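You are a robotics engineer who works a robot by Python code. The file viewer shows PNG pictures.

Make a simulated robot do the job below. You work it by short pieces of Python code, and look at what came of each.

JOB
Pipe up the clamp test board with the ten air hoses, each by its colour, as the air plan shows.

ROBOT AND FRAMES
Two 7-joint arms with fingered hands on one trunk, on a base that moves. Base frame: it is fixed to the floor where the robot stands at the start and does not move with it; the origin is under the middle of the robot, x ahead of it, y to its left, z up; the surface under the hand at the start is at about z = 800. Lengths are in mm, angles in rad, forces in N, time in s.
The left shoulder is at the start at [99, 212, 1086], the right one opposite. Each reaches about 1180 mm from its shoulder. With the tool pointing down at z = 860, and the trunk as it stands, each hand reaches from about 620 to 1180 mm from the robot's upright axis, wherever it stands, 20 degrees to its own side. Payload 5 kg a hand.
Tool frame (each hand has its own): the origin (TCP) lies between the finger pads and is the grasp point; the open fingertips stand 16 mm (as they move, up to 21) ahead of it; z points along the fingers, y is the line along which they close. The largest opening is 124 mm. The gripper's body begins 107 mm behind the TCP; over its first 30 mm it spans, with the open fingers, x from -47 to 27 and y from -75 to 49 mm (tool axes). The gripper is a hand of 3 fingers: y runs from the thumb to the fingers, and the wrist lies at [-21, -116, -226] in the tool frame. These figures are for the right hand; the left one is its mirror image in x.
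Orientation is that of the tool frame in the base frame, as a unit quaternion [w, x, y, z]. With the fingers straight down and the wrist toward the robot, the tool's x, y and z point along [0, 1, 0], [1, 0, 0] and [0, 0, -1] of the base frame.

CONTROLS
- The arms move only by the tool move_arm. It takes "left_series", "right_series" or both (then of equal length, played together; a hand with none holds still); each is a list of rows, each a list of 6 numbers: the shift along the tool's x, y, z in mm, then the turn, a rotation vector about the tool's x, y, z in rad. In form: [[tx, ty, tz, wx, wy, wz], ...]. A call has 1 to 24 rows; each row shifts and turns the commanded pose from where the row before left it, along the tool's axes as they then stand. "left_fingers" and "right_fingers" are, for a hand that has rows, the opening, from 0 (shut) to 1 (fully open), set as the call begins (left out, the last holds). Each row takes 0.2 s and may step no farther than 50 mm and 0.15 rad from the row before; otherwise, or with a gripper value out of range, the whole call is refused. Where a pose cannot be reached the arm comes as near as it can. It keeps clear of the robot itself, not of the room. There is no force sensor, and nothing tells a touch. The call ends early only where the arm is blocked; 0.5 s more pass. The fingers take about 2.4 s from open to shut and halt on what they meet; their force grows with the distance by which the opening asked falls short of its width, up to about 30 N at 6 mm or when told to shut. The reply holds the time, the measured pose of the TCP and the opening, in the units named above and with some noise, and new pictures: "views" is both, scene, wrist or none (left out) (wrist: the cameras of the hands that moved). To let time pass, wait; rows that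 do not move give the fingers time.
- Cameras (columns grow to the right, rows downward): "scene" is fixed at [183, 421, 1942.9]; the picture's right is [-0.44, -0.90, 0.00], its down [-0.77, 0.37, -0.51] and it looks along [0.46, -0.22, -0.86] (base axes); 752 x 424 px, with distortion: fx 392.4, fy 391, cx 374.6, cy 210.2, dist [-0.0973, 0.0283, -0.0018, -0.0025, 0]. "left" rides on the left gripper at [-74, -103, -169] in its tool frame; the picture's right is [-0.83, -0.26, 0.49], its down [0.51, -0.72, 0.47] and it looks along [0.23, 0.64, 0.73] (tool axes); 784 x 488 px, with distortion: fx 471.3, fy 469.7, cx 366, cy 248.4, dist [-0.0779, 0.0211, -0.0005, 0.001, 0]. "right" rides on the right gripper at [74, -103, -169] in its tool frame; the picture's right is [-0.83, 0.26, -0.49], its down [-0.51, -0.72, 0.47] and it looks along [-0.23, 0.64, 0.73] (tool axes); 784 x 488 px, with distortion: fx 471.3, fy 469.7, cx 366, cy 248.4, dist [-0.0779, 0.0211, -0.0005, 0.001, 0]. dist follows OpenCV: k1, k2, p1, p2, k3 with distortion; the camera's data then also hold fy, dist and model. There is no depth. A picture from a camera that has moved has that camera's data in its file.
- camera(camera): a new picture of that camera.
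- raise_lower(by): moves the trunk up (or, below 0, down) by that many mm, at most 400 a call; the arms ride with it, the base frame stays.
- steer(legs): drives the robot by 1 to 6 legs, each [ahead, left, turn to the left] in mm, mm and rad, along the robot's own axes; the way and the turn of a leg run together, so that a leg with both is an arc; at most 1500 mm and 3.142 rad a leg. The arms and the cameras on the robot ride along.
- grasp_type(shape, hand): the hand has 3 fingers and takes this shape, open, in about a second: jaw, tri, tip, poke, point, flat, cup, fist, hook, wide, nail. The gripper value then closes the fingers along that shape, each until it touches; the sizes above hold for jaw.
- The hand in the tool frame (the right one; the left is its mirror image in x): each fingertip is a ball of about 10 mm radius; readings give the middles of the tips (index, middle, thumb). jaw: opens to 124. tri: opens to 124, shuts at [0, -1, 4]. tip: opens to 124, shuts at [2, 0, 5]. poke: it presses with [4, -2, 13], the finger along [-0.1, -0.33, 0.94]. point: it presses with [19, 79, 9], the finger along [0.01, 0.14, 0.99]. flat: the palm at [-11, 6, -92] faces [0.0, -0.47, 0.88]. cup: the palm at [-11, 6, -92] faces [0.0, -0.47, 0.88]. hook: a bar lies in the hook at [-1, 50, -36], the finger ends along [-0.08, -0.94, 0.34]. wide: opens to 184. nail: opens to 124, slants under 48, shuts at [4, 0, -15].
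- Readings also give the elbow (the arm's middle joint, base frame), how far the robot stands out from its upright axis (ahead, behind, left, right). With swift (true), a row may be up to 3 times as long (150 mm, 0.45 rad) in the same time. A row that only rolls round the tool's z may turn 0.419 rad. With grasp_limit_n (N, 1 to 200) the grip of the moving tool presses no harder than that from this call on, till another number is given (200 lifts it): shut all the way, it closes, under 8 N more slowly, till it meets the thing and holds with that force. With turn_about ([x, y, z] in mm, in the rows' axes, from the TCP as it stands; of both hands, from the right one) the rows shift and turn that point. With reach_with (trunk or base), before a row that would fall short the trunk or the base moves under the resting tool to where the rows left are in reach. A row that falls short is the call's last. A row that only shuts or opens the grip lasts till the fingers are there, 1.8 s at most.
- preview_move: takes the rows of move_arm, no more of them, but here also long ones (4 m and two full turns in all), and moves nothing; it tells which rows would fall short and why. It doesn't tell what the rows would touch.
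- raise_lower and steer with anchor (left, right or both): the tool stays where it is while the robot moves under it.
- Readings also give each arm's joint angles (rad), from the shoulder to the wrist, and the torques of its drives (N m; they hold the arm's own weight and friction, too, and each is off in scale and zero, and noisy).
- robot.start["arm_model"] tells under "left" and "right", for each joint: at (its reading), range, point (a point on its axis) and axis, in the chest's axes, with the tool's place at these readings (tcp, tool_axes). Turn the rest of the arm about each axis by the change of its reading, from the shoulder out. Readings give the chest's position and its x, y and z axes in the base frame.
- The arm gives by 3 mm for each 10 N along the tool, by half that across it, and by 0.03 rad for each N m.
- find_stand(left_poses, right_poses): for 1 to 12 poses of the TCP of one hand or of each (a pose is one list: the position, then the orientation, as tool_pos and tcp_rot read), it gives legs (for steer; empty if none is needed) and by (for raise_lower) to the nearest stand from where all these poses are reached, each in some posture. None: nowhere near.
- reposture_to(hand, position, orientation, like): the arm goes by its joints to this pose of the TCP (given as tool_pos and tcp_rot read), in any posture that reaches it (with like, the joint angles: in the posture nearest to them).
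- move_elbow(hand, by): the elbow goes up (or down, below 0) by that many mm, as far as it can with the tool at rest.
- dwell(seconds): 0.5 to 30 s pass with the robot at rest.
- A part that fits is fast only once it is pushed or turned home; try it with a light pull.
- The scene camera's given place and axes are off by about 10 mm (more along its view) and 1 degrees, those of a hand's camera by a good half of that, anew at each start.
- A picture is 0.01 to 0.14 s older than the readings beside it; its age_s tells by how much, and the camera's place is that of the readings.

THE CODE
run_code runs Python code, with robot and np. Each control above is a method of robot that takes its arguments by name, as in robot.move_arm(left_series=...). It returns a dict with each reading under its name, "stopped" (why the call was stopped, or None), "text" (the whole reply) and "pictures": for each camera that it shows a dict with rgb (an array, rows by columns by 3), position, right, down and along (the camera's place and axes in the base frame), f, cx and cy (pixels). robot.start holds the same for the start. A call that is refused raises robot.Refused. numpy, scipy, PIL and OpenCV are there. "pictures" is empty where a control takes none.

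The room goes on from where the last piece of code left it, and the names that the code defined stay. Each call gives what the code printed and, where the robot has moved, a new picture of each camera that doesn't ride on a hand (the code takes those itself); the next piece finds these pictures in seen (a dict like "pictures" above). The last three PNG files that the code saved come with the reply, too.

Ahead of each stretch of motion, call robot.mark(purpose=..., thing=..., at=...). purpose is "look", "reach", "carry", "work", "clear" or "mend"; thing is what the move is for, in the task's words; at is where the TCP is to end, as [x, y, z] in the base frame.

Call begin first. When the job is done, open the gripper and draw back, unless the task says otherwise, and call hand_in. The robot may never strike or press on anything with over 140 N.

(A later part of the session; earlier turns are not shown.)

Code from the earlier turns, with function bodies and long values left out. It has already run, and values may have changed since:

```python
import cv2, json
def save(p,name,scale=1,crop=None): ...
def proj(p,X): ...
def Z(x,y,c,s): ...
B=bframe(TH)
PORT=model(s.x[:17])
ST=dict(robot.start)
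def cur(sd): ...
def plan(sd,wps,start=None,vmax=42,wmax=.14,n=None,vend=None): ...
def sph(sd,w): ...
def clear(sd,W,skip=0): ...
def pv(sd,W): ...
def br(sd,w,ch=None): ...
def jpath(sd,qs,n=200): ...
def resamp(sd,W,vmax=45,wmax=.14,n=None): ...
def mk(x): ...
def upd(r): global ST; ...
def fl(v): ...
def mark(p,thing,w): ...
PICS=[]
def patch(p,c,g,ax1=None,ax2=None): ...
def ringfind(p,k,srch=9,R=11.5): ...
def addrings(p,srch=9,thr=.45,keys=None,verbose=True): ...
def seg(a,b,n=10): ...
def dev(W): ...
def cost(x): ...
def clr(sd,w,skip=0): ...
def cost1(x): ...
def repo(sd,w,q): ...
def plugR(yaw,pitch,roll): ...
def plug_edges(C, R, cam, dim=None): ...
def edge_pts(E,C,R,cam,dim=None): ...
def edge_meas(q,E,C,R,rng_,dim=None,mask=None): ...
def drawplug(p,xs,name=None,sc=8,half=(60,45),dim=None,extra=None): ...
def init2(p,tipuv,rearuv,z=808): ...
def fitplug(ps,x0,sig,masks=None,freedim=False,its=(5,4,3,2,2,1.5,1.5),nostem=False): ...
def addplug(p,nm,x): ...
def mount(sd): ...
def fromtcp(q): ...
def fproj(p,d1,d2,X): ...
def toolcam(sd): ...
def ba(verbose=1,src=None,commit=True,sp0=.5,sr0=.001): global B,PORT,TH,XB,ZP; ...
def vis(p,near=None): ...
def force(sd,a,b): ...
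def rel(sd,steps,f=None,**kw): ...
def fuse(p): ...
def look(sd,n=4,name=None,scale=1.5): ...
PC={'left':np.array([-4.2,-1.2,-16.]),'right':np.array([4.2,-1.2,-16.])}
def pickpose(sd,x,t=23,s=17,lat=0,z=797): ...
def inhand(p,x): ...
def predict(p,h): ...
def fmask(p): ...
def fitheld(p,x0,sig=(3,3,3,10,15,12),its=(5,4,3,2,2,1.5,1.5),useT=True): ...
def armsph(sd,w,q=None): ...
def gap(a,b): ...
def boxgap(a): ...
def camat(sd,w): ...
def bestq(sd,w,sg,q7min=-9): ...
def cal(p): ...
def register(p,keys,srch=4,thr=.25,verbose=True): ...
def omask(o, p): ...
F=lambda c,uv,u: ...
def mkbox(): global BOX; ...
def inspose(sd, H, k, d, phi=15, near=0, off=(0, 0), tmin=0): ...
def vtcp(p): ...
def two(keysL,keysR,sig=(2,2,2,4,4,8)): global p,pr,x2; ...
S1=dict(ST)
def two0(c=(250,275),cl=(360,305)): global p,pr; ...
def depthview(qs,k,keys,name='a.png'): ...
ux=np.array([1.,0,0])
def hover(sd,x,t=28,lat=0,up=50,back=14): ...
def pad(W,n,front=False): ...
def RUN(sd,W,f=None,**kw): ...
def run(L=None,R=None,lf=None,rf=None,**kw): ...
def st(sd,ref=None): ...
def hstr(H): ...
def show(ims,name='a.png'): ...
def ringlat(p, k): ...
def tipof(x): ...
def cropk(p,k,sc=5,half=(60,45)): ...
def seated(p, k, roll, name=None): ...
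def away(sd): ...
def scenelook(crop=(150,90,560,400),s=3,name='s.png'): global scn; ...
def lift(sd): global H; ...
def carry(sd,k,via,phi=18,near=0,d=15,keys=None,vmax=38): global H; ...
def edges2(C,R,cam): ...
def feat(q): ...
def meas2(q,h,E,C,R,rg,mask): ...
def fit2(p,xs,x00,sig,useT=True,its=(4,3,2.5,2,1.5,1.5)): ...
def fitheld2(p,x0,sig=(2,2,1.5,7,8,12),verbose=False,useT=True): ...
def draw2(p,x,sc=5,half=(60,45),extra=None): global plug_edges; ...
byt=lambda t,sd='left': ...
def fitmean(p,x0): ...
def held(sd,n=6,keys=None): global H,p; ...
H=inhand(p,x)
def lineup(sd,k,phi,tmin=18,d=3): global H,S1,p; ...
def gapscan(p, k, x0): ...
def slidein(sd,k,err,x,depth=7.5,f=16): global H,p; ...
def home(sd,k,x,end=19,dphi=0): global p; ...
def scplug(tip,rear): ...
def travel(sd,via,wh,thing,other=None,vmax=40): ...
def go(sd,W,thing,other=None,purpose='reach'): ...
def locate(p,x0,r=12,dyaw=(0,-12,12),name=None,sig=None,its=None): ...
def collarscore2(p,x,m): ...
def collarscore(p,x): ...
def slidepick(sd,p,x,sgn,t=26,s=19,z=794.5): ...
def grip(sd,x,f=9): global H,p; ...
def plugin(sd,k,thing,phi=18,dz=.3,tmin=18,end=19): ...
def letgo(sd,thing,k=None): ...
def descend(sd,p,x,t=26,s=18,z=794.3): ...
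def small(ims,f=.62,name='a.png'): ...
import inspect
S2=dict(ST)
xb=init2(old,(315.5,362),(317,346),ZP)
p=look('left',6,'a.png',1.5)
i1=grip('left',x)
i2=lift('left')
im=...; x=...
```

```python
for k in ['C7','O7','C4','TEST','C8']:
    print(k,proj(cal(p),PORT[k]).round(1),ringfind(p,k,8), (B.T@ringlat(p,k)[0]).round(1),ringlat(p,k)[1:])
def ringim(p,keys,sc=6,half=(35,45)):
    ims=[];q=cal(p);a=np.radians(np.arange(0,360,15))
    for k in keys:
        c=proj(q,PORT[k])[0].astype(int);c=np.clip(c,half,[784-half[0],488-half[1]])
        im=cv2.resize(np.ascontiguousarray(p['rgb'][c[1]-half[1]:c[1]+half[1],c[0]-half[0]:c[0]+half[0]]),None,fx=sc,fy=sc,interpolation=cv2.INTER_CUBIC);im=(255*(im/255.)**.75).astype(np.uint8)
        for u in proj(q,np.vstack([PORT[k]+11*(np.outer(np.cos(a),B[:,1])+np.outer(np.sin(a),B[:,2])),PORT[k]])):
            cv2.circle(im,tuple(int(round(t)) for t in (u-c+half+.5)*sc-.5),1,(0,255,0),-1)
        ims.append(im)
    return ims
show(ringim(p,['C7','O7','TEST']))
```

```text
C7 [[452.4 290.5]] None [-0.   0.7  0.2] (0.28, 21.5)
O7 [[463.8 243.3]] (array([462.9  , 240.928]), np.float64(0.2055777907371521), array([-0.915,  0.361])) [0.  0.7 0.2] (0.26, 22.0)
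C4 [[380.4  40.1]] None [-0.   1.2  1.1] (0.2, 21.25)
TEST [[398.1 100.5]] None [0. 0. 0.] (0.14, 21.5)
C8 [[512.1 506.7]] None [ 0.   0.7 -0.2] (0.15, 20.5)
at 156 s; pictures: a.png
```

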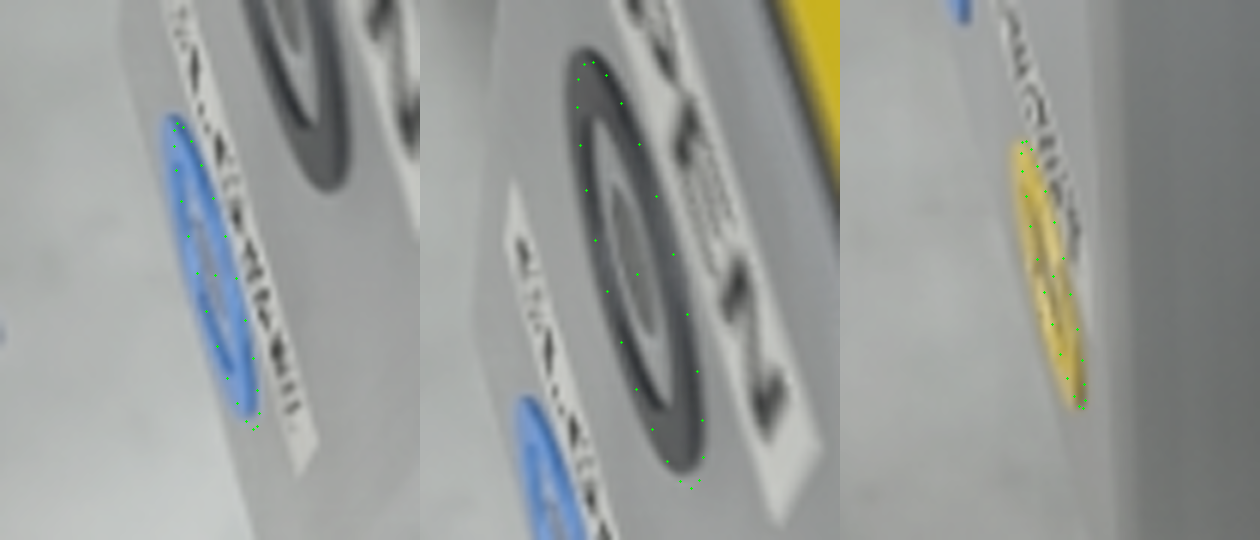

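```python
def regrip(sd,k,x):
    global p,S2
    pp,RR=vtcp(p);pc=B.T@(pp+RR@PC[sd]);P5=B.T@PORT[k];F=force(sd,S1,ST)[0];pc[0]+=np.clip(-F[0]*.3,0,4)
    o=B.T@ringlat(p,k)[0];o=o if np.linalg.norm(o)<3.5 else 0*o
    sg=1 if sd=='left' else -1
    tgt=np.r_[x[0]-25,P5[1]+o[1]-.6*sg,P5[2]+.3];d=tgt-pc;print('shift',d.round(1))
    rel(sd,[[-1,0,0],d*[.5,.4,.4]+[1,0,0],d*[.5,.6,.6]],.15,grasp_limit_n=200);S2=dict(ST);print('opened',ST[sd+'_opening'])
    rel(sd,[[0,0,0]],.025);st(sd,S2);p=look(sd,6);g=gapscan(p,k,P5);pp,RR=vtcp(p);print('gap',g,'pc',(B.T@(pp+RR@PC[sd])).round(1))
    return g,cropk(p,k)
def push(sd,k,d):
    global p
    rel(sd,[[d*f,0,0] for f in(.12,.22,.22,.18,.14,.12)]);st(sd,S2);p=look(sd,6);g=gapscan(p,k,B.T@PORT[k]);print('home gap',g);return g,cropk(p,k)
def plugin2(sd,k,thing,phi=18,dz=.3,tmin=18):
    mark('work',thing,inspose(sd,H,k,-8,phi,tmin=tmin))
    err,i0,x=lineup(sd,k,phi,tmin);err[2]+=dz
    if np.abs(err[1:]).max()>3: show([i0]);raise RuntimeError('line-up doubtful')
    x,i1=slidein(sd,k,err,x,7.3)
    if (B.T@PORT[k])[0]-x[0]>8.3: show([i0,i1]);raise RuntimeError('not entered')
    g,i2=regrip(sd,k,x)
    if g[0]>9.5 or g[1]<.4 or ST[sd+'_opening']<6: show([i0,i1,i2]);raise RuntimeError('regrip doubtful')
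    g,i3=push(sd,k,g[0]+11.5)
    show([cv2.resize(i,None,fx=.65,fy=.65,interpolation=cv2.INTER_AREA) for i in [i0,i1,i2,i3]])
plugin2('left','C7','blue hose plug into CLOSE of clamp 7',phi=20)
```

```text
clear (np.float64(12.0), 'row', 0, 'sph', 13, 'box', 16)
left [ 853.1 -357.7  864.6   -0.1   18.1   20.5] open 3.6 tips [[-5.9, 10.0, -14.1], [-2.9, -15.8, -16.3]] q [ 2.07  0.07 -1.96  0.98 -1.67  1.48 -0.1 ] elb [ 595.   -4. 1228.] t 157.0
ring [0. 0. 0.] 0.24 21.5 tip [ 881.1 -356.   874. ] pred [ 881.4 -356.6  874.1] to go [ 2.4 -0.4  0.2] 0.74
left [ 861.3 -357.5  865.4   -0.1   18.1   20.5] open 3.1 tips [[-5.9, 10.0, -14.1], [-2.9, -15.8, -16.3]] q [ 2.06  0.06 -1.96  0.94 -1.67  1.48 -0.13] elb [ 591.   -9. 1222.] t 158.3 F [-3.7 -0.1 -0.1]
gap 7.0 1.0 slip -0.9
shift [-10.1  -4.   -6. ]
opened 24.2
left [ 854.3 -360.6  859.8    0.1   18.1   20.7] open 9.9 tips [[-6.4, 13.6, -14.6], [-3.5, -15.3, -19.1]] q [ 2.06  0.06 -1.96  0.96 -1.67  1.48 -0.11] elb [ 588.  -12. 1221.] t 161.0 F [ 0.3  1.6 -1.8]
gap (6.5, np.float64(1.0)) pc [ 852.7 -355.9  874.4]
left [ 862.4 -363.5  859.9    0.3   18.2   20.6] open 9.8 tips [[-6.4, 13.6, -14.6], [-2.1, -14.5, -18.2]] q [ 2.05  0.04 -1.96  0.9  -1.67  1.47 -0.14] elb [ 589.  -18. 1218.] t 162.5 F [-19.    4.1  -7.2]
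home gap (0.625, np.float64(1.0))
at 163 s; pictures: scene, a.png
```

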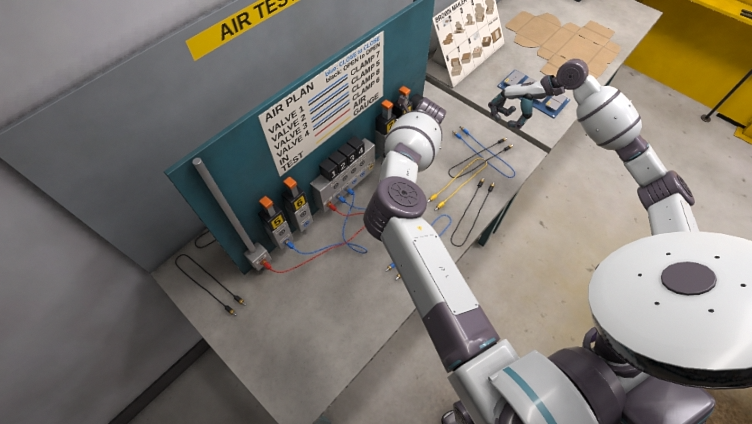

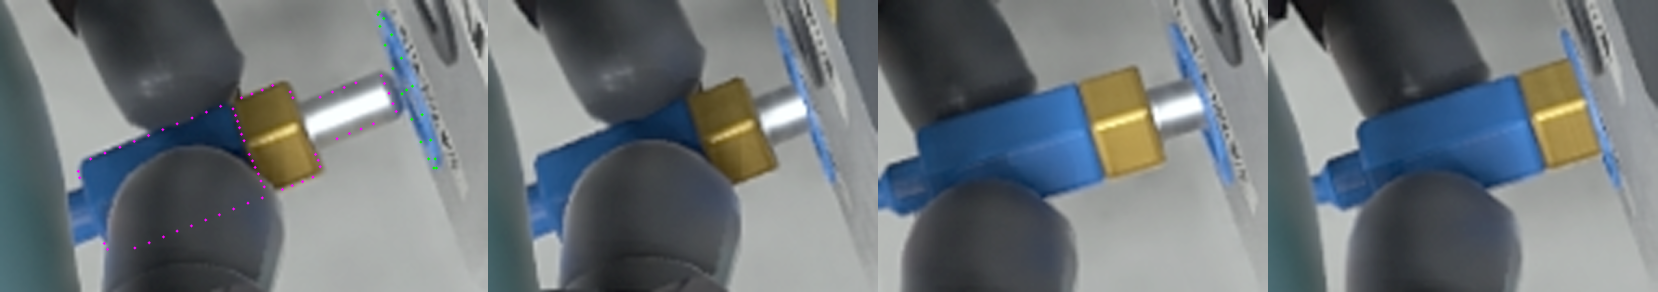

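```python
scenelook((420,110,540,230),9,'s.png')
```

```text
at 163 s; pictures: s.png
```

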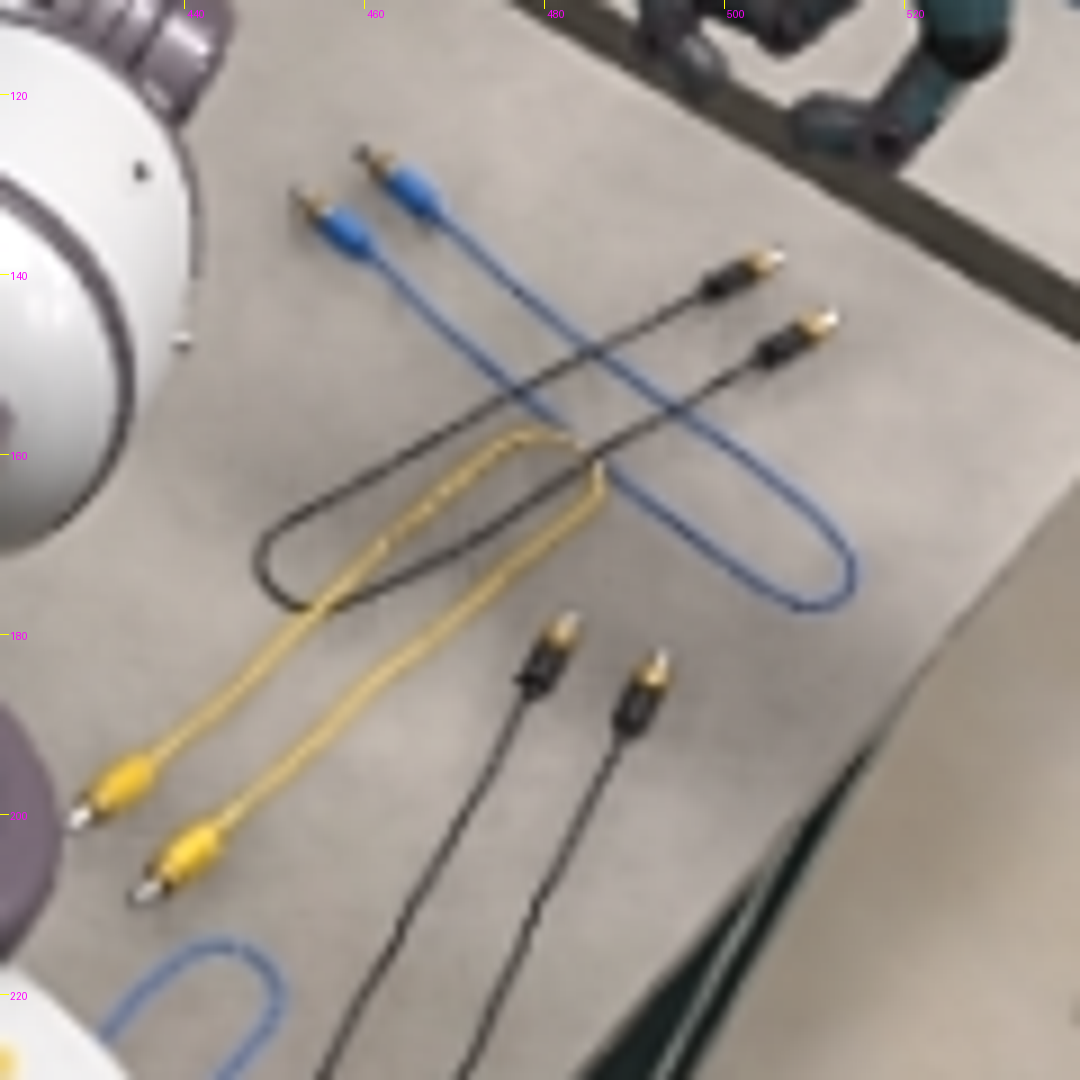

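```python
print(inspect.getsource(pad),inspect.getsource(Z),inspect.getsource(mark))
c=(420,110)
xl=scplug(Z(295,195,c,9),Z(368,247,c,9));xr=scplug(Z(360,153,c,9),Z(437,210,c,9));print(xl.round(1),xr.round(1))
xl[3]=(xl[3]+xr[3])/2
whr=hover('right',xl,26);print(whr.round(1),br('right',whr))
Wr=plan('right',[[690,-640,950,40,25,0],whr+[0,0,30,0,0,0],whr],vmax=38,wmax=.148);print(len(Wr),pv('right',Wr),clear('right',Wr))
Hr=(H[0]*[-1,1,1],np.diag([-1,1,1])@H[1]@np.diag([1,-1,1]))
for k in['C3','C4','TEST','C8','GAUGE']:
    for ph in(18,24):
        w=inspose('right',Hr,k,-10,ph,tmin=18);print(k,ph,w.round(),clear('right',[w],2)[::2],br('right',w))
```

```text
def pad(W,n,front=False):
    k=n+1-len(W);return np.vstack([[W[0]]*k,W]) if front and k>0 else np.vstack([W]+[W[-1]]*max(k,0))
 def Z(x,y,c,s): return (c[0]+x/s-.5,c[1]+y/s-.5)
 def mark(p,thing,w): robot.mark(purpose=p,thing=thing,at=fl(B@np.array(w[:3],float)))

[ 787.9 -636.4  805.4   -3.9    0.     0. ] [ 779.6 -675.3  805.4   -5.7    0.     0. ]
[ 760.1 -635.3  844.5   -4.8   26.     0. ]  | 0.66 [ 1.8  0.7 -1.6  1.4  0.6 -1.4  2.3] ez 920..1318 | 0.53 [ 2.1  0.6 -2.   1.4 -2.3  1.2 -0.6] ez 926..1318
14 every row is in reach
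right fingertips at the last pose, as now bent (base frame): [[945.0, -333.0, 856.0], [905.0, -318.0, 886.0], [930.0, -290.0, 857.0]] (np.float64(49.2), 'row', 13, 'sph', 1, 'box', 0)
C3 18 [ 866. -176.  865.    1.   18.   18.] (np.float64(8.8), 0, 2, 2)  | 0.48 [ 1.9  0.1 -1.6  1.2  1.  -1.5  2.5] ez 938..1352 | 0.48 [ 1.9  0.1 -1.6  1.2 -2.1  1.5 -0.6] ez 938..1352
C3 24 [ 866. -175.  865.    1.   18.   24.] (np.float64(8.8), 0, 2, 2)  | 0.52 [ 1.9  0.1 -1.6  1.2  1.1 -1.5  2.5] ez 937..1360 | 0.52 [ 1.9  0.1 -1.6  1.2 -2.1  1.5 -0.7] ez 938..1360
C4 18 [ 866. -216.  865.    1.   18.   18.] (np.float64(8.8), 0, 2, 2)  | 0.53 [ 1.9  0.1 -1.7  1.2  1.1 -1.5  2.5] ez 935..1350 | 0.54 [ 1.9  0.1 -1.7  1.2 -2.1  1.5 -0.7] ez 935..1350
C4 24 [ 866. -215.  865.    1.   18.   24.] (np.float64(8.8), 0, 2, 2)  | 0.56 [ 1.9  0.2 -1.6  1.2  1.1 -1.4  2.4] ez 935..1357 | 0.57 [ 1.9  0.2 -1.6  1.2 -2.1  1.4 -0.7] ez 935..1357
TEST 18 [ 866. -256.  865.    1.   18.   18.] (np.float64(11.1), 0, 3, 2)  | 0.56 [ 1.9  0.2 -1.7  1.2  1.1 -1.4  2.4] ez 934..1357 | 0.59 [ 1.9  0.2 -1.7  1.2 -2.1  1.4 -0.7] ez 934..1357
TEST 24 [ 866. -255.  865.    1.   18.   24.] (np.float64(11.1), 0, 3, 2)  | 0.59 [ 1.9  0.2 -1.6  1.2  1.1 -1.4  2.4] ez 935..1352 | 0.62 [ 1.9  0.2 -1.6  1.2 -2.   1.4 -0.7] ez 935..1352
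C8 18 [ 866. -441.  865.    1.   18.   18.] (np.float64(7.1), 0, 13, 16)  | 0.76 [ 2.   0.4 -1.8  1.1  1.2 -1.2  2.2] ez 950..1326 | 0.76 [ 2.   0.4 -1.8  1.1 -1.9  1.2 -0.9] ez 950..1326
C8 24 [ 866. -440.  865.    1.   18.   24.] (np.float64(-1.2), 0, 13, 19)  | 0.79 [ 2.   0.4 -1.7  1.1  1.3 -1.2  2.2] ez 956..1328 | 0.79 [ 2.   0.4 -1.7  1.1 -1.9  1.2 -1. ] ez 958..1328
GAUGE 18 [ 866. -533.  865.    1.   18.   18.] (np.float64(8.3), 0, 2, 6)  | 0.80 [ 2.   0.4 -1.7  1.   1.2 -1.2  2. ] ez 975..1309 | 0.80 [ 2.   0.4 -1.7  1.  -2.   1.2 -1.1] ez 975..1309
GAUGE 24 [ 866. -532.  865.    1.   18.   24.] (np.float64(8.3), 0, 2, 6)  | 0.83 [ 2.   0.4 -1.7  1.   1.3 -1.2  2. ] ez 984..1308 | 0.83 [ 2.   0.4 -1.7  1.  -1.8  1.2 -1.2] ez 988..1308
at 163 s; pictures: scene
```

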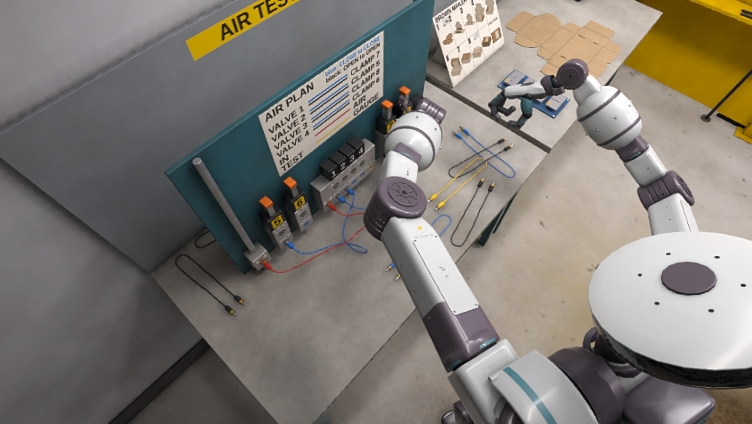

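```python
def letgo2(sd,thing,k):
    mark('clear',thing,cur(sd)+[-30,0,40,0,0,0]);rel(sd,[-5*ux,-6*ux]);F=force(sd,S2,ST)[0]
    rel(sd,[[0,0,0]],.19)
    q=look(sd,6);print('pull',F,'open',ST[sd+'_opening'],'released gap',gapscan(q,k,B.T@PORT[k]));return q
q=letgo2('left','blue hose plug in CLOSE of clamp 7','C7')
assert ST['left_opening']>18
w,wa=away('left');Wl=plan('left',[wa,[720,-220,970,10,22,12],[640,120,980,45,25,0],[630,270,960,60,26,0]],start=w,vmax=45,wmax=.148)
Wr=plan('right',[[690,-640,950,40,25,0],whr+[0,0,30,0,0,0],whr],vmax=38,wmax=.148)
Wr=np.vstack([[Wr[0]]*max(0,6-(len(Wl)-len(Wr))),Wr])
go('right',Wr,'plug of the blue hose for valve 3 and clamp 8',other=Wl)
p=look('right',6,'b.png',1.4)
```

```text
pull [-1.   0.9 -1. ] open 24.7 released gap (0.625, np.float64(1.0))
Traceback (most recent call last):
  File "code105", line 9, in <module>
    Wr=np.vstack([[Wr[0]]*max(0,6-(len(Wl)-len(Wr))),Wr])
ValueError: all the input array dimensions except for the concatenation axis must match exactly, but along dimension 1, the array at index 0 has size 0 and the array at index 1 has size 6
at 165 s; pictures: scene
```

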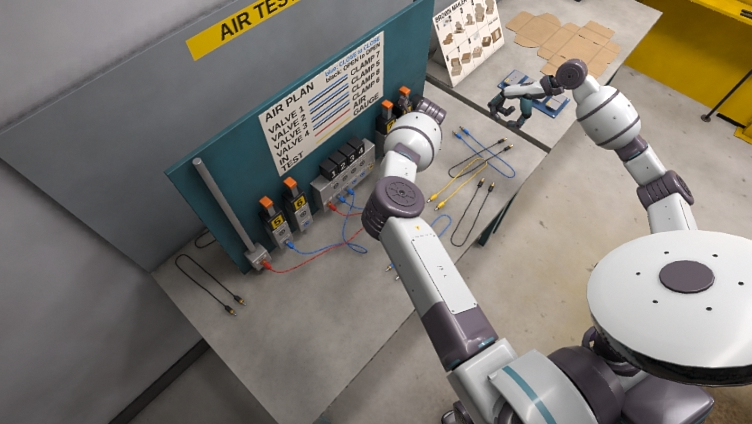

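```python
go('right',Wr,'plug of the blue hose for valve 3 and clamp 8',other=Wl)
p=look('right',6,'b.png',1.4)
```

```text
20 (np.float64(14.8), 'row', 0, 'sph', 13, 'box', 16) 165 every row is in reach
left [629.6 270.8 962.6  59.8  26.1   0.2] open 24.6 tips [[-5.0, 21.9, -14.9], [-1.7, -22.7, -17.5]] q [ 2.52  1.14 -2.31  2.07 -1.42  1.97  0.86] elb [ 497.  488. 1313.] t 169.0
right [ 760.1 -636.9  842.3   -4.4   25.7    0.1] open 24.4 tips [[5.0, 21.5, -15.6], [3.1, -23.4, -16.3]] q [ 1.28  0.51 -0.69  1.41  0.11 -1.53  1.85] elb [ 217. -543.  956.] t 169.0
at 169 s; pictures: scene, b.png
```

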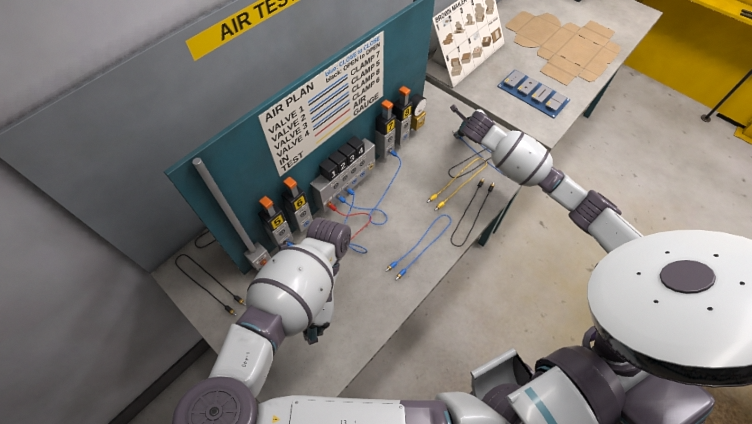

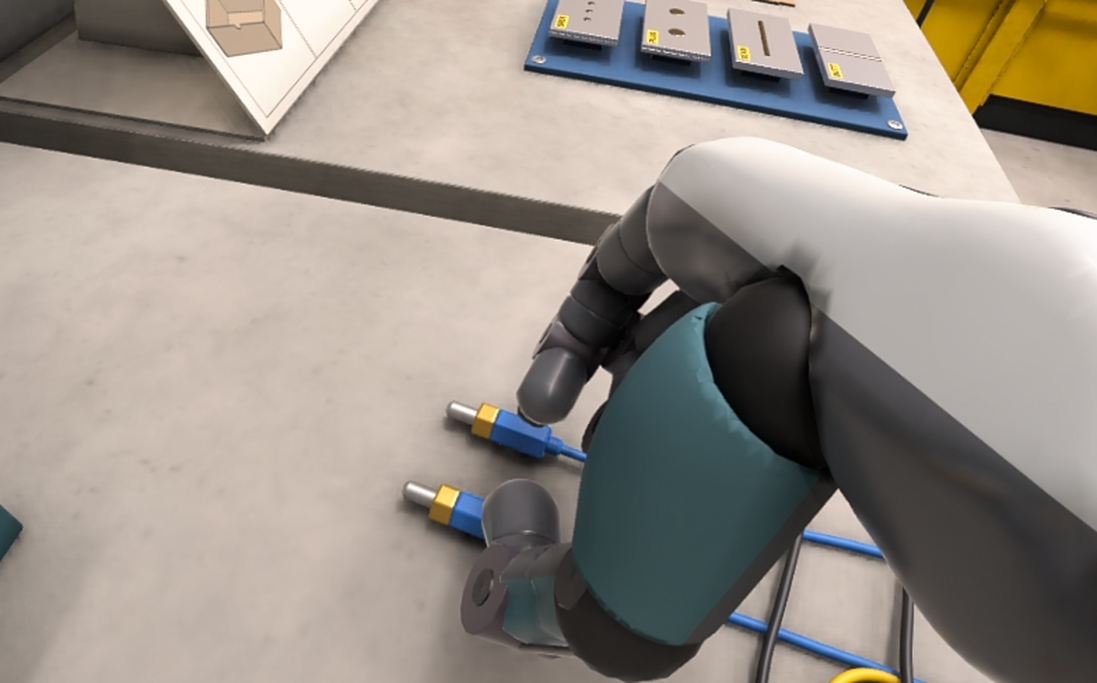

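```python
x=locate(p,xl,14);x2=locate(p,xr,14);show([drawplug(p,[x,x2],sc=5,half=(80,75))]);print(vis(p).round(1))
```

```text
plug [ 789.3 -638.3  805.4   -8.3    0.     1.2] (0.25, 42, 73) collar 0.69
plug [ 782.  -677.8  805.4   -9.6   -0.     0.6] (0.32, 62, 73) collar 0.62
[ 761.  -635.9  841.7   -4.4   25.7    0.2]
at 169 s; pictures: a.png
```

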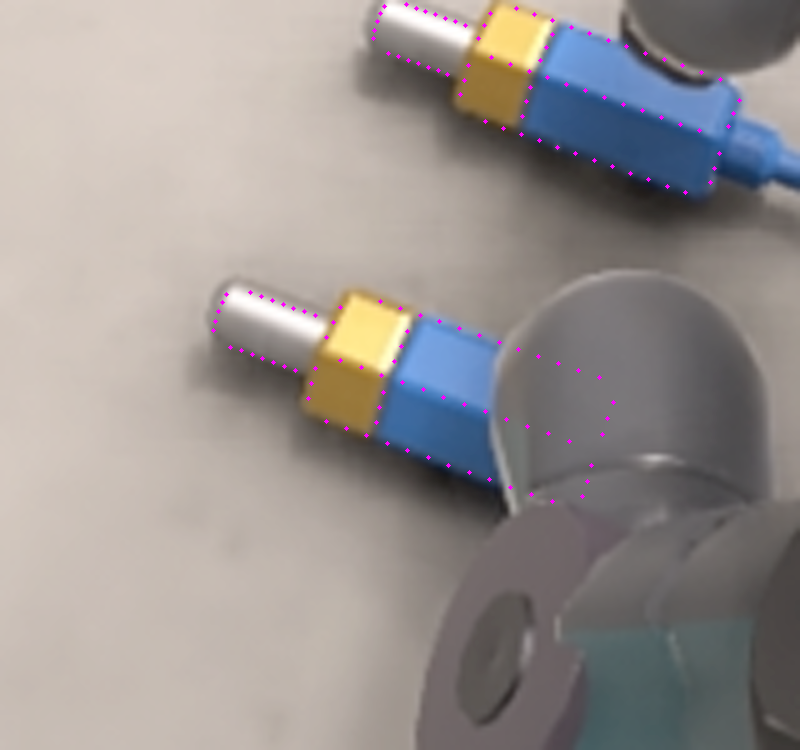

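```python
x[3]=-9
mark('reach','plug of the blue hose for valve 3',pickpose('right',x,26,s=18,lat=20,z=794.5))
q,x1,im,off=slidepick('right',p,x,+1);show([im])
```

```text
clear (np.float64(5.9), 'row', 0, 'sph', 5, 'box', 0)
right [ 775.3 -617.3  796.4   -5.6   26.1   -0. ] open 23.6 tips [[4.2, 21.9, -13.7], [3.1, -23.4, -16.3]] q [ 1.26  0.45 -0.72  1.33  0.05 -1.48  1.92] elb [ 227. -516.  940.] t 170.8 F [-1.  -0.2  0.7]
plug [ 790.4 -623.9  805.4   -2.    -0.1    1.4] (0.24, 61, 73) collar 0.69
off along,lat,yaw,z [ 0.  -8.   3.6  1.8]
at 171 s; pictures: scene, a.png
```

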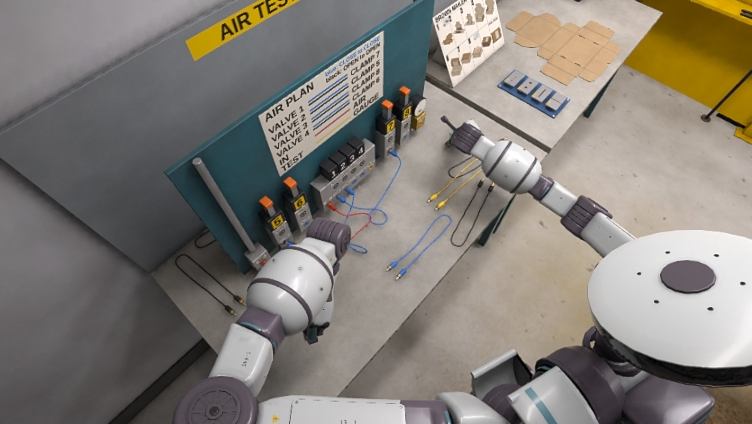

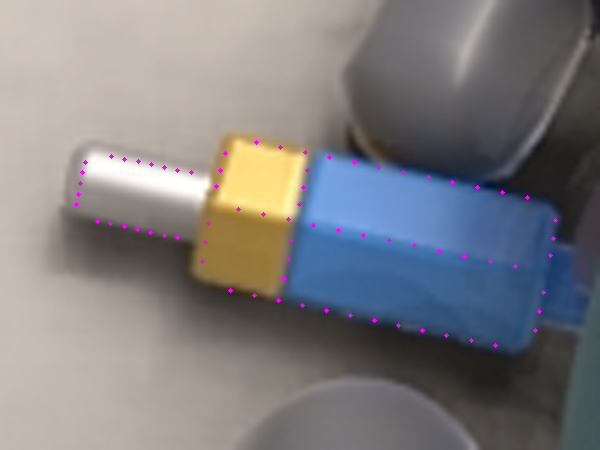

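```python
S0=dict(ST);rel('right',[[0,-2,-1.2,1.5,0,0],[0,-1,-1.1,1,0,0]]);st('right',S0)
i1=grip('right',x1);print(force('right',S0,ST)[0])
mark('carry','blue hose to CLOSE of valve 3',inspose('right',H,'C3',15,20,tmin=18))
i2=lift('right');show([i1,i2])
```

```text
right [ 774.2 -619.2  795.    -2.6   26.4   -0.1] open 25.3 tips [[5.2, 22.8, -14.5], [2.9, -22.8, -16.6]] q [ 1.25  0.47 -0.71  1.34  0.08 -1.44  1.88] elb [ 222. -523.  943.] t 171.8 F [0.8 0.7 3.6]
right [ 774.5 -619.9  794.7   -2.6   26.4   -0.1] open 8.2 tips [[6.4, 11.8, -13.3], [2.6, -17.4, -17.5]] q [ 1.26  0.47 -0.71  1.34  0.08 -1.44  1.88] elb [ 222. -525.  942.] t 173.8
gripped [ 791.7 -617.4  805.4    2.9   -0.6    1.1] (0.24, 43, 73) H [18.3 -3.3 -2.2] t 26.8 yaw -5.6
[-0.2  1.   3.3]
right [ 774.7 -619.3  817.9   -2.8   26.2    0. ] open 5.7 tips [[6.0, 11.3, -13.7], [3.3, -15.9, -17.2]] q [ 1.28  0.48 -0.71  1.36  0.09 -1.48  1.87] elb [ 224. -528.  951.] t 174.8
held [ 792.3 -616.9  828.4    2.3    7.8    0.7] z/pitch 828.5/8.4, 828.2/7.2 sc 0.80 d [14.8 17.1] H [18.8 -3.3 -2.2] t 18.4 yaw -5.1
at 175 s; pictures: scene, a.png
```

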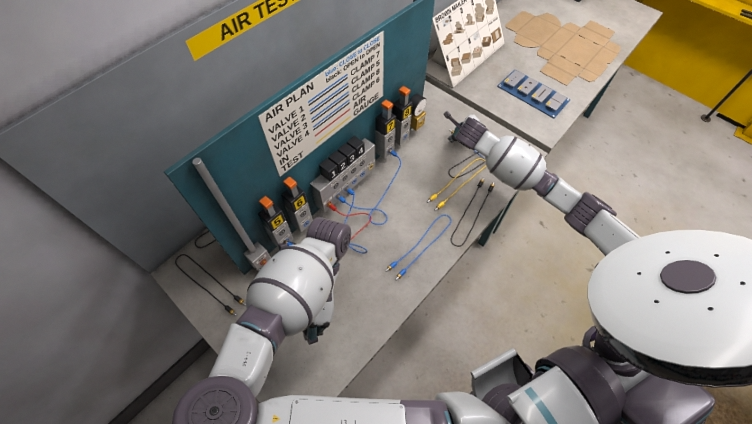

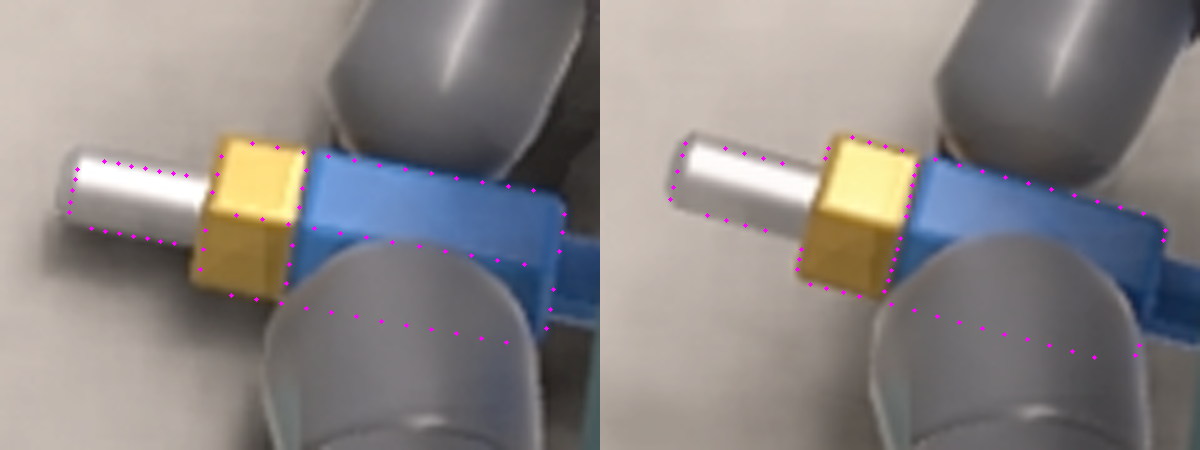

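```python
x,im=carry('right','C3',[[780,-590,890,0,24,4],[765,-400,925,0,21,12],[765,-240,915,0,19,18]],phi=22,near=0,keys=['C3','O3','C4','O4','O2','O1','TEST'],vmax=34)
save(p,'b.png',1.4);show([im])
```

```text
18 (np.float64(37.1), 'row', 15, 'sph', 9, 'box', 2) 131 every row is in reach
right [ 839.3 -175.7  863.8   -5.5   16.    21.5] open 3.4 tips [[7.2, 11.4, -13.3], [4.0, -14.8, -15.9]] q [ 1.61  0.07 -1.16  1.26  0.66 -1.78  2.4 ] elb [ 400. -387. 1038.] t 179.7
no rings
held [ 857.8 -179.2  871.4   -7.     4.2   23. ] z/pitch 871.5/4.7, 871.2/3.7 sc 0.76 d [14.9 17.1] H [19.6 -1.1 -2.4] t 11.6 yaw -0.1
tip [ 869.8 -180.6  872.3] port [ 883.5 -177.   874.3]
at 180 s; pictures: scene, b.png, a.png
```

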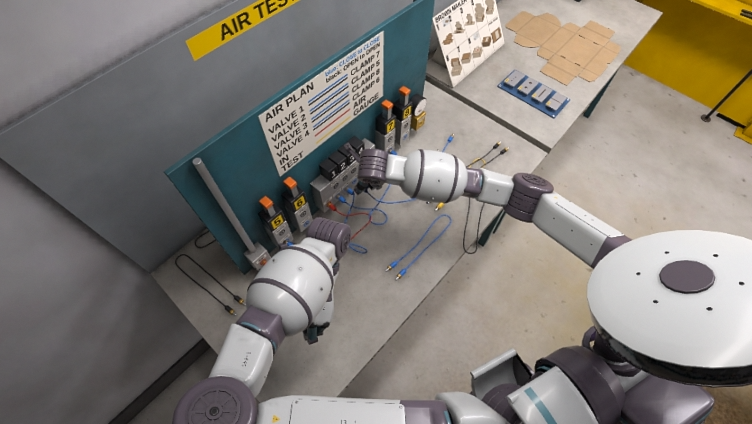

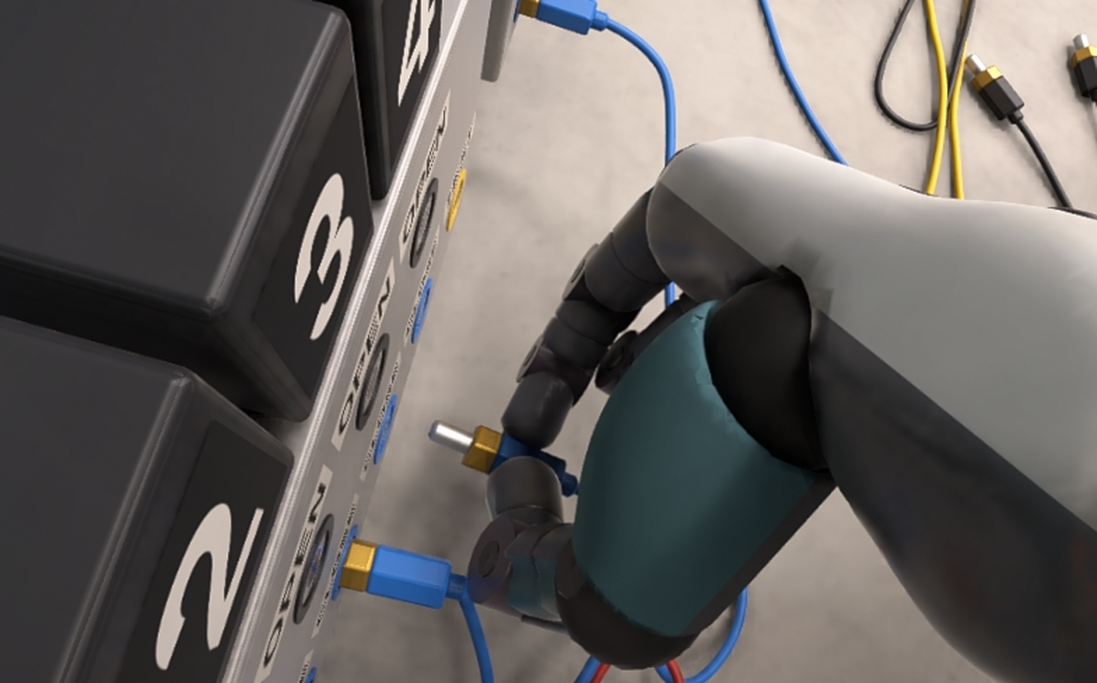

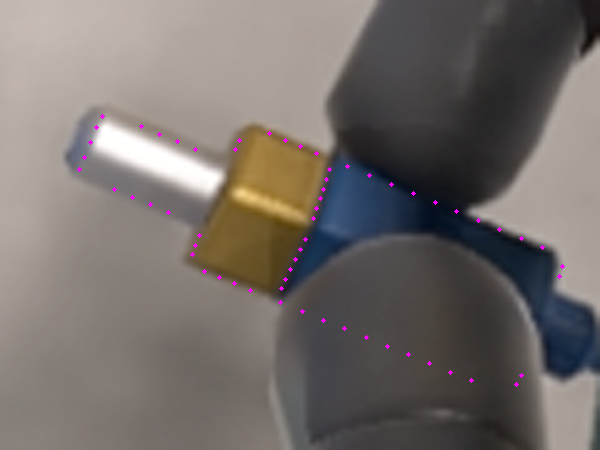

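```python
for k in ['C3','O3','O2','C4','O4','TEST']:
    print(k,proj(cal(p),PORT[k]).round(1), (B.T@ringlat(p,k)[0]).round(1),ringlat(p,k)[1:])
print(gapscan(p,'C2',B.T@PORT['C2']))
xx,ql=fitplug([p],np.r_[882.8,-136.9,874.3,0,0,0],[2,2,3,3,3,30],its=(4,3,2,1.5,1.5),nostem=True);print(xx.round(1),ql)
show(ringim(p,['C3','O3','O2']))
for tm in(14,16,18):
    w=inspose('right',H,'C3',-10,22,tmin=tm);print(tm,w.round(1),clear('right',[w],2))
```

```text
C3 [[277.2 306. ]] [ 0.   0.2 -0. ] (0.26, 21.5)
O3 [[269.  271.6]] [ 0.   0.4 -0.1] (0.3, 21.75)
O2 [[227.3 405.1]] [0.  0.1 0. ] (0.25, 21.75)
C4 [[303.1 221. ]] [ 0.   0.5 -0.2] (0.2, 21.5)
O4 [[305.4 158.3]] [ 0.   0.7 -0.3] (0.23, 21.5)
TEST [[326.4 145.7]] [-0.  -1.   0.5] (0.13, 21.25)
(-0.5, np.float64(0.93))
[ 884.1 -136.5  873.5    1.4    0.5  -19. ] (0.12, 42, 54)
14 [ 863.  -175.2  866.9   -0.2   13.9   22. ] (np.float64(10.6), 'row', 0, 'sph', 2, 'box', 2)
16 [ 863.2 -174.8  865.9   -0.2   15.9   22. ] (np.float64(11.2), 'row', 0, 'sph', 2, 'box', 2)
18 [ 863.6 -174.4  864.9   -0.2   17.9   22. ] (np.float64(11.7), 'row', 0, 'sph', 2, 'box', 2)
at 180 s; pictures: a.png
```

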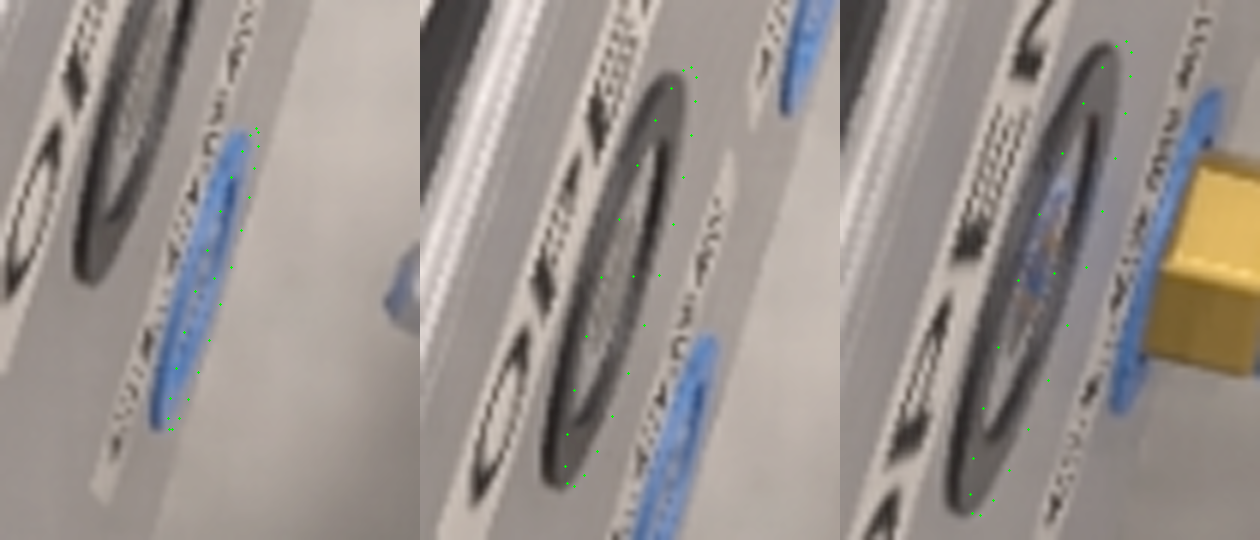

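```python
GO={'left':0,'right':1.3}
def plugin2(sd,k,thing,phi=18,dz=.3,tmin=18):
    mark('work',thing,inspose(sd,H,k,-8,phi,tmin=tmin))
    err,i0,x=lineup(sd,k,phi,tmin);err[2]+=dz;err[0]+=GO[sd]
    if np.abs(err[1:]).max()>3: show([i0]);raise RuntimeError('line-up doubtful')
    x,i1=slidein(sd,k,err,x,7.3)
    if (B.T@PORT[k])[0]-x[0]+GO[sd]>8.5: show([i0,i1]);raise RuntimeError('not entered')
    g,i2=regrip(sd,k,x)
    if g[0]+GO[sd]>9.5 or g[1]<.4 or ST[sd+'_opening']<6: show([i0,i1,i2]);raise RuntimeError('regrip doubtful')
    g,i3=push(sd,k,g[0]+GO[sd]+11.5)
    show([cv2.resize(i,None,fx=.65,fy=.65,interpolation=cv2.INTER_AREA) for i in [i0,i1,i2,i3]])
plugin2('right','C3','blue hose plug into CLOSE of valve 3',phi=24,tmin=17)
```

```text
clear (np.float64(13.4), 'row', 0, 'sph', 2, 'box', 2)
right [ 850.4 -174.   866.4   -0.    17.    24. ] open 4.6 tips [[6.2, 11.5, -14.0], [4.2, -15.6, -16.5]] q [ 1.61  0.09 -1.16  1.25  0.69 -1.7   2.32] elb [ 397. -393. 1042.] t 180.6
ring [-0.   0.9 -0.1] 0.2 21.25 tip [ 881.4 -176.1  875.5] pred [ 881.8 -175.9  875.5] to go [ 2.1 -0.  -1.3] 0.77
right [ 858.9 -175.3  865.7   -0.    17.1   24.1] open 3.5 tips [[5.7, 11.0, -12.5], [3.3, -14.5, -15.4]] q [ 1.62  0.07 -1.15  1.21  0.68 -1.68  2.3 ] elb [ 401. -387. 1047.] t 181.9 F [-5.3  0.2  0.5]
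gap 6.5 0.83 slip -0.8
shift [-9.2  4.  -7.1]
opened 24.8
right [ 851.4 -172.3  858.    -0.3   17.    24. ] open 8.9 tips [[6.8, 13.2, -13.7], [2.8, -14.9, -17.9]] q [ 1.6   0.08 -1.15  1.24  0.68 -1.7   2.32] elb [ 395. -385. 1036.] t 184.5 F [-0.3 -1.2  1.2]
gap (6.0, np.float64(0.83)) pc [ 851.7 -176.6  873.7]
right [ 859.6 -172.5  860.    -1.8   16.9   24.1] open 8.8 tips [[16.1, 10.5, -14.6], [-1.8, -12.8, -20.2]] q [ 1.61  0.05 -1.15  1.19  0.67 -1.69  2.32] elb [ 403. -380. 1044.] t 186.4 F [-40.   -7.5   0.4]
home gap (4.75, np.float64(0.9))
at 186 s; pictures: scene, a.png
```

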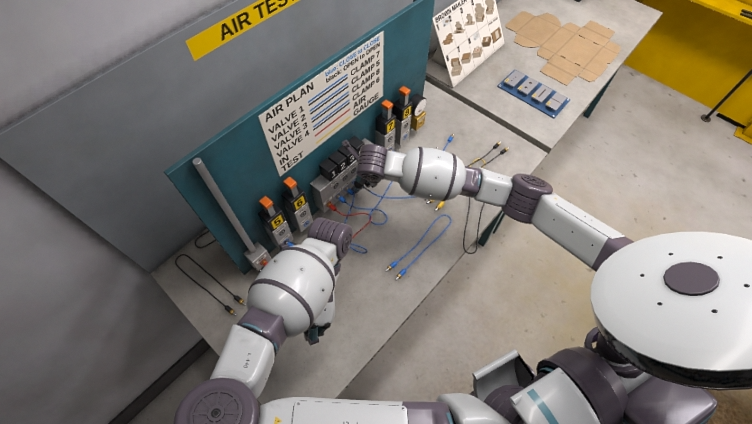

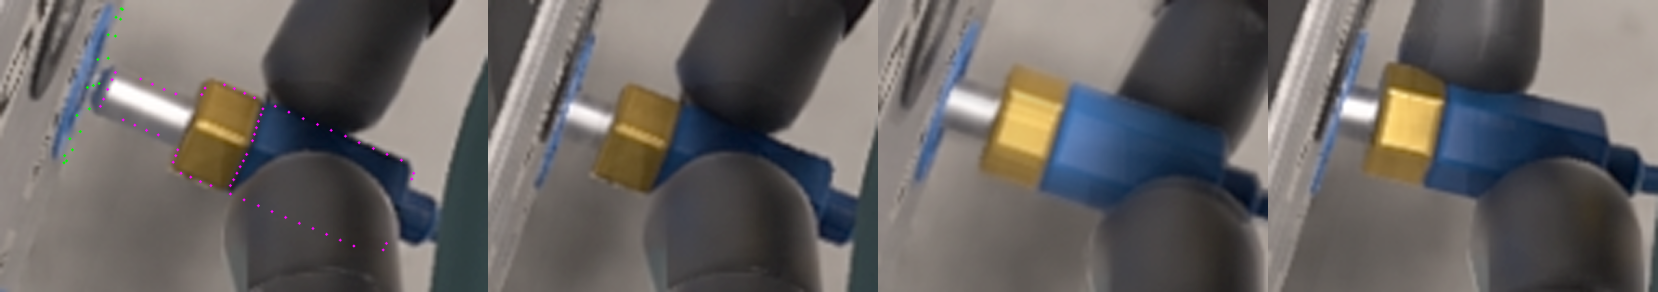

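```python
pj=p;save(pj,'b.png',1.5)
mark('mend','blue hose plug into CLOSE of valve 3',cur('right')+[-6,0,0,0,0,0])
rel('right',[[-5,0,0],[-5,0,0],[-4,0,0]]);st('right',S2)
p=look('right',6);print(gapscan(p,'C3',B.T@PORT['C3']))
for pic in [PICS[-3],pj,p]:
    g=gapscan(pic,'C3',B.T@PORT['C3'])[0]
    xx,ql=max((fitplug([pic],np.r_[883.5-g,-177,874.3,y,0,r],[2,2,.7,8,3,30],masks=[fmask(pic)],its=(4,3,2,1.5,1.5)) for y in(-4,0,6) for r in(0,30)),key=lambda o:o[1][1]);pp,RR=vtcp(pic);T=B.T@(pp[:,None]+RR@np.array(pic['st']['right_fingertips']).T)
    print(xx.round(1),ql,tipof(xx).round(1),'tips',T.T[[0,2]].round(1).tolist())
show([cropk(p,'C3',6,(80,50))])
```

```text
right [ 857.8 -171.6  859.2   -0.5   17.    24.2] open 7.6 tips [[6.5, 13.4, -14.1], [-0.3, -13.3, -19.7]] q [ 1.61  0.07 -1.16  1.22  0.68 -1.68  2.32] elb [ 398. -384. 1040.] t 187.4 F [2.9 0.6 0.8]
(4.375, np.float64(0.88))
[ 877.6 -177.   874.3    3.9    2.8   -4.1] (0.52, 42, 94) [ 889.7 -176.2  874.9] tips [[854.8, -189.1, 866.5], [849.9, -164.6, 880.6]]
[ 879.4 -177.1  874.9    6.1    3.4   -2.1] (0.42, 46, 94) [ 891.5 -175.8  875.6] tips [[869.8, -190.5, 871.9], [851.8, -168.7, 881.6]]
[ 879.5 -176.5  874.4    2.1    5.     1.8] (0.42, 43, 94) [ 891.5 -176.1  875.5] tips [[860.6, -189.5, 867.8], [852.6, -166.5, 881.8]]
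at 187 s; pictures: scene, b.png, a.png
```

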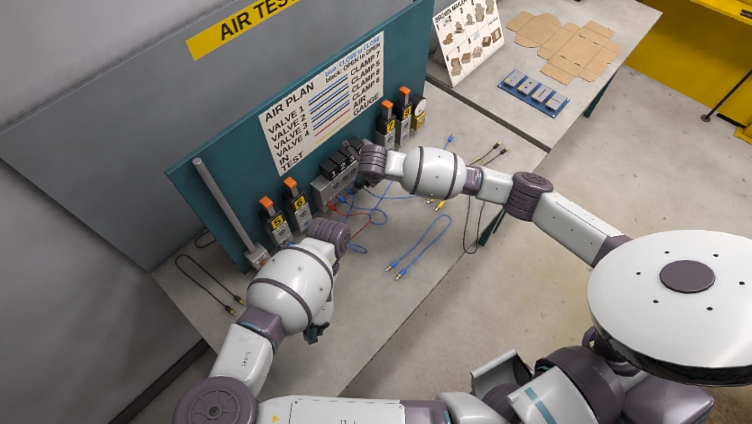

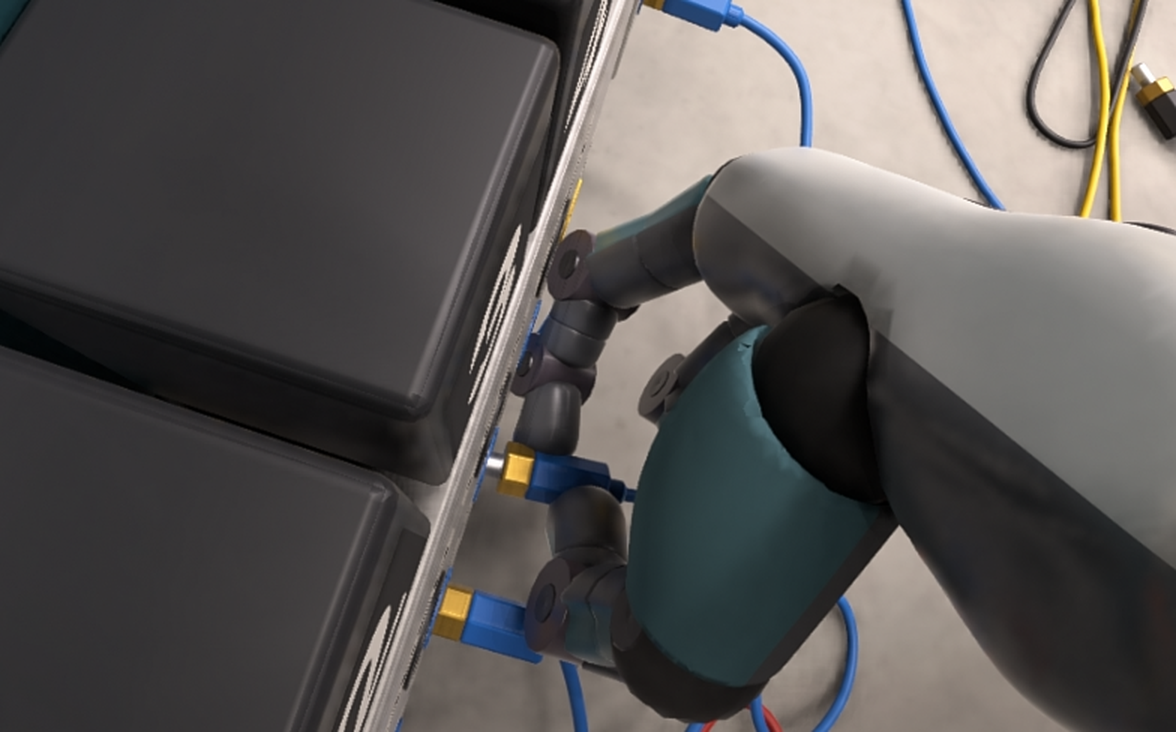

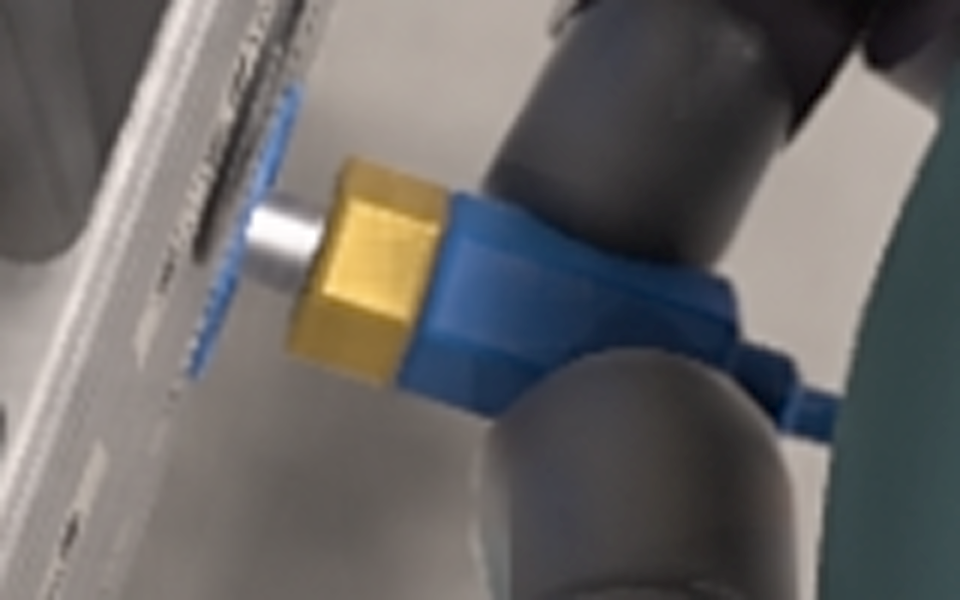

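```python
def pfit(pic,k):
    sd=pic['side'];P5=B.T@PORT[k];g=gapscan(pic,k,P5)[0]
    xx,ql=max((fitplug([pic],np.r_[P5[0]-g,P5[1],P5[2],y,0,r],[2,2,.7,8,3,30],masks=[fmask(pic)],its=(4,3,2,1.5,1.5)) for y in(-5,0,5) for r in(0,30)),key=lambda o:o[1][1]);pp,RR=vtcp(pic);T=B.T@(pp[:,None]+RR@np.array(pic['st'][sd+'_fingertips']).T)
    print('gap',g,'plug',xx.round(1),ql,'tips',T.T[[0,2]].round(1).tolist());return xx
rel('right',[[0,0,0],[-.5,.8,.6,-2,1,0],[-.5,.8,.6,-2,1,0]],.13);S2=dict(ST)
rel('right',[[0,0,0]],.025);st('right',S2)
p=look('right',6);xx=pfit(p,'C3');show([cropk(p,'C3',6,(80,50))])
```

```text
right [ 854.1 -169.8  860.8   -4.1   18.9   24. ] open 7.4 tips [[6.9, 13.4, -15.1], [3.2, -14.7, -18.1]] q [ 1.6   0.07 -1.16  1.25  0.65 -1.7   2.41] elb [ 399. -384. 1039.] t 190.5 F [-2.  -1.2 -0.2]
gap 5.375 plug [ 878.2 -176.5  874.4   -0.4    2.6   57.2] (0.47, 45, 94) tips [[854.9, -188.6, 871.0], [852.2, -163.3, 884.0]]
at 191 s; pictures: scene, a.png
```

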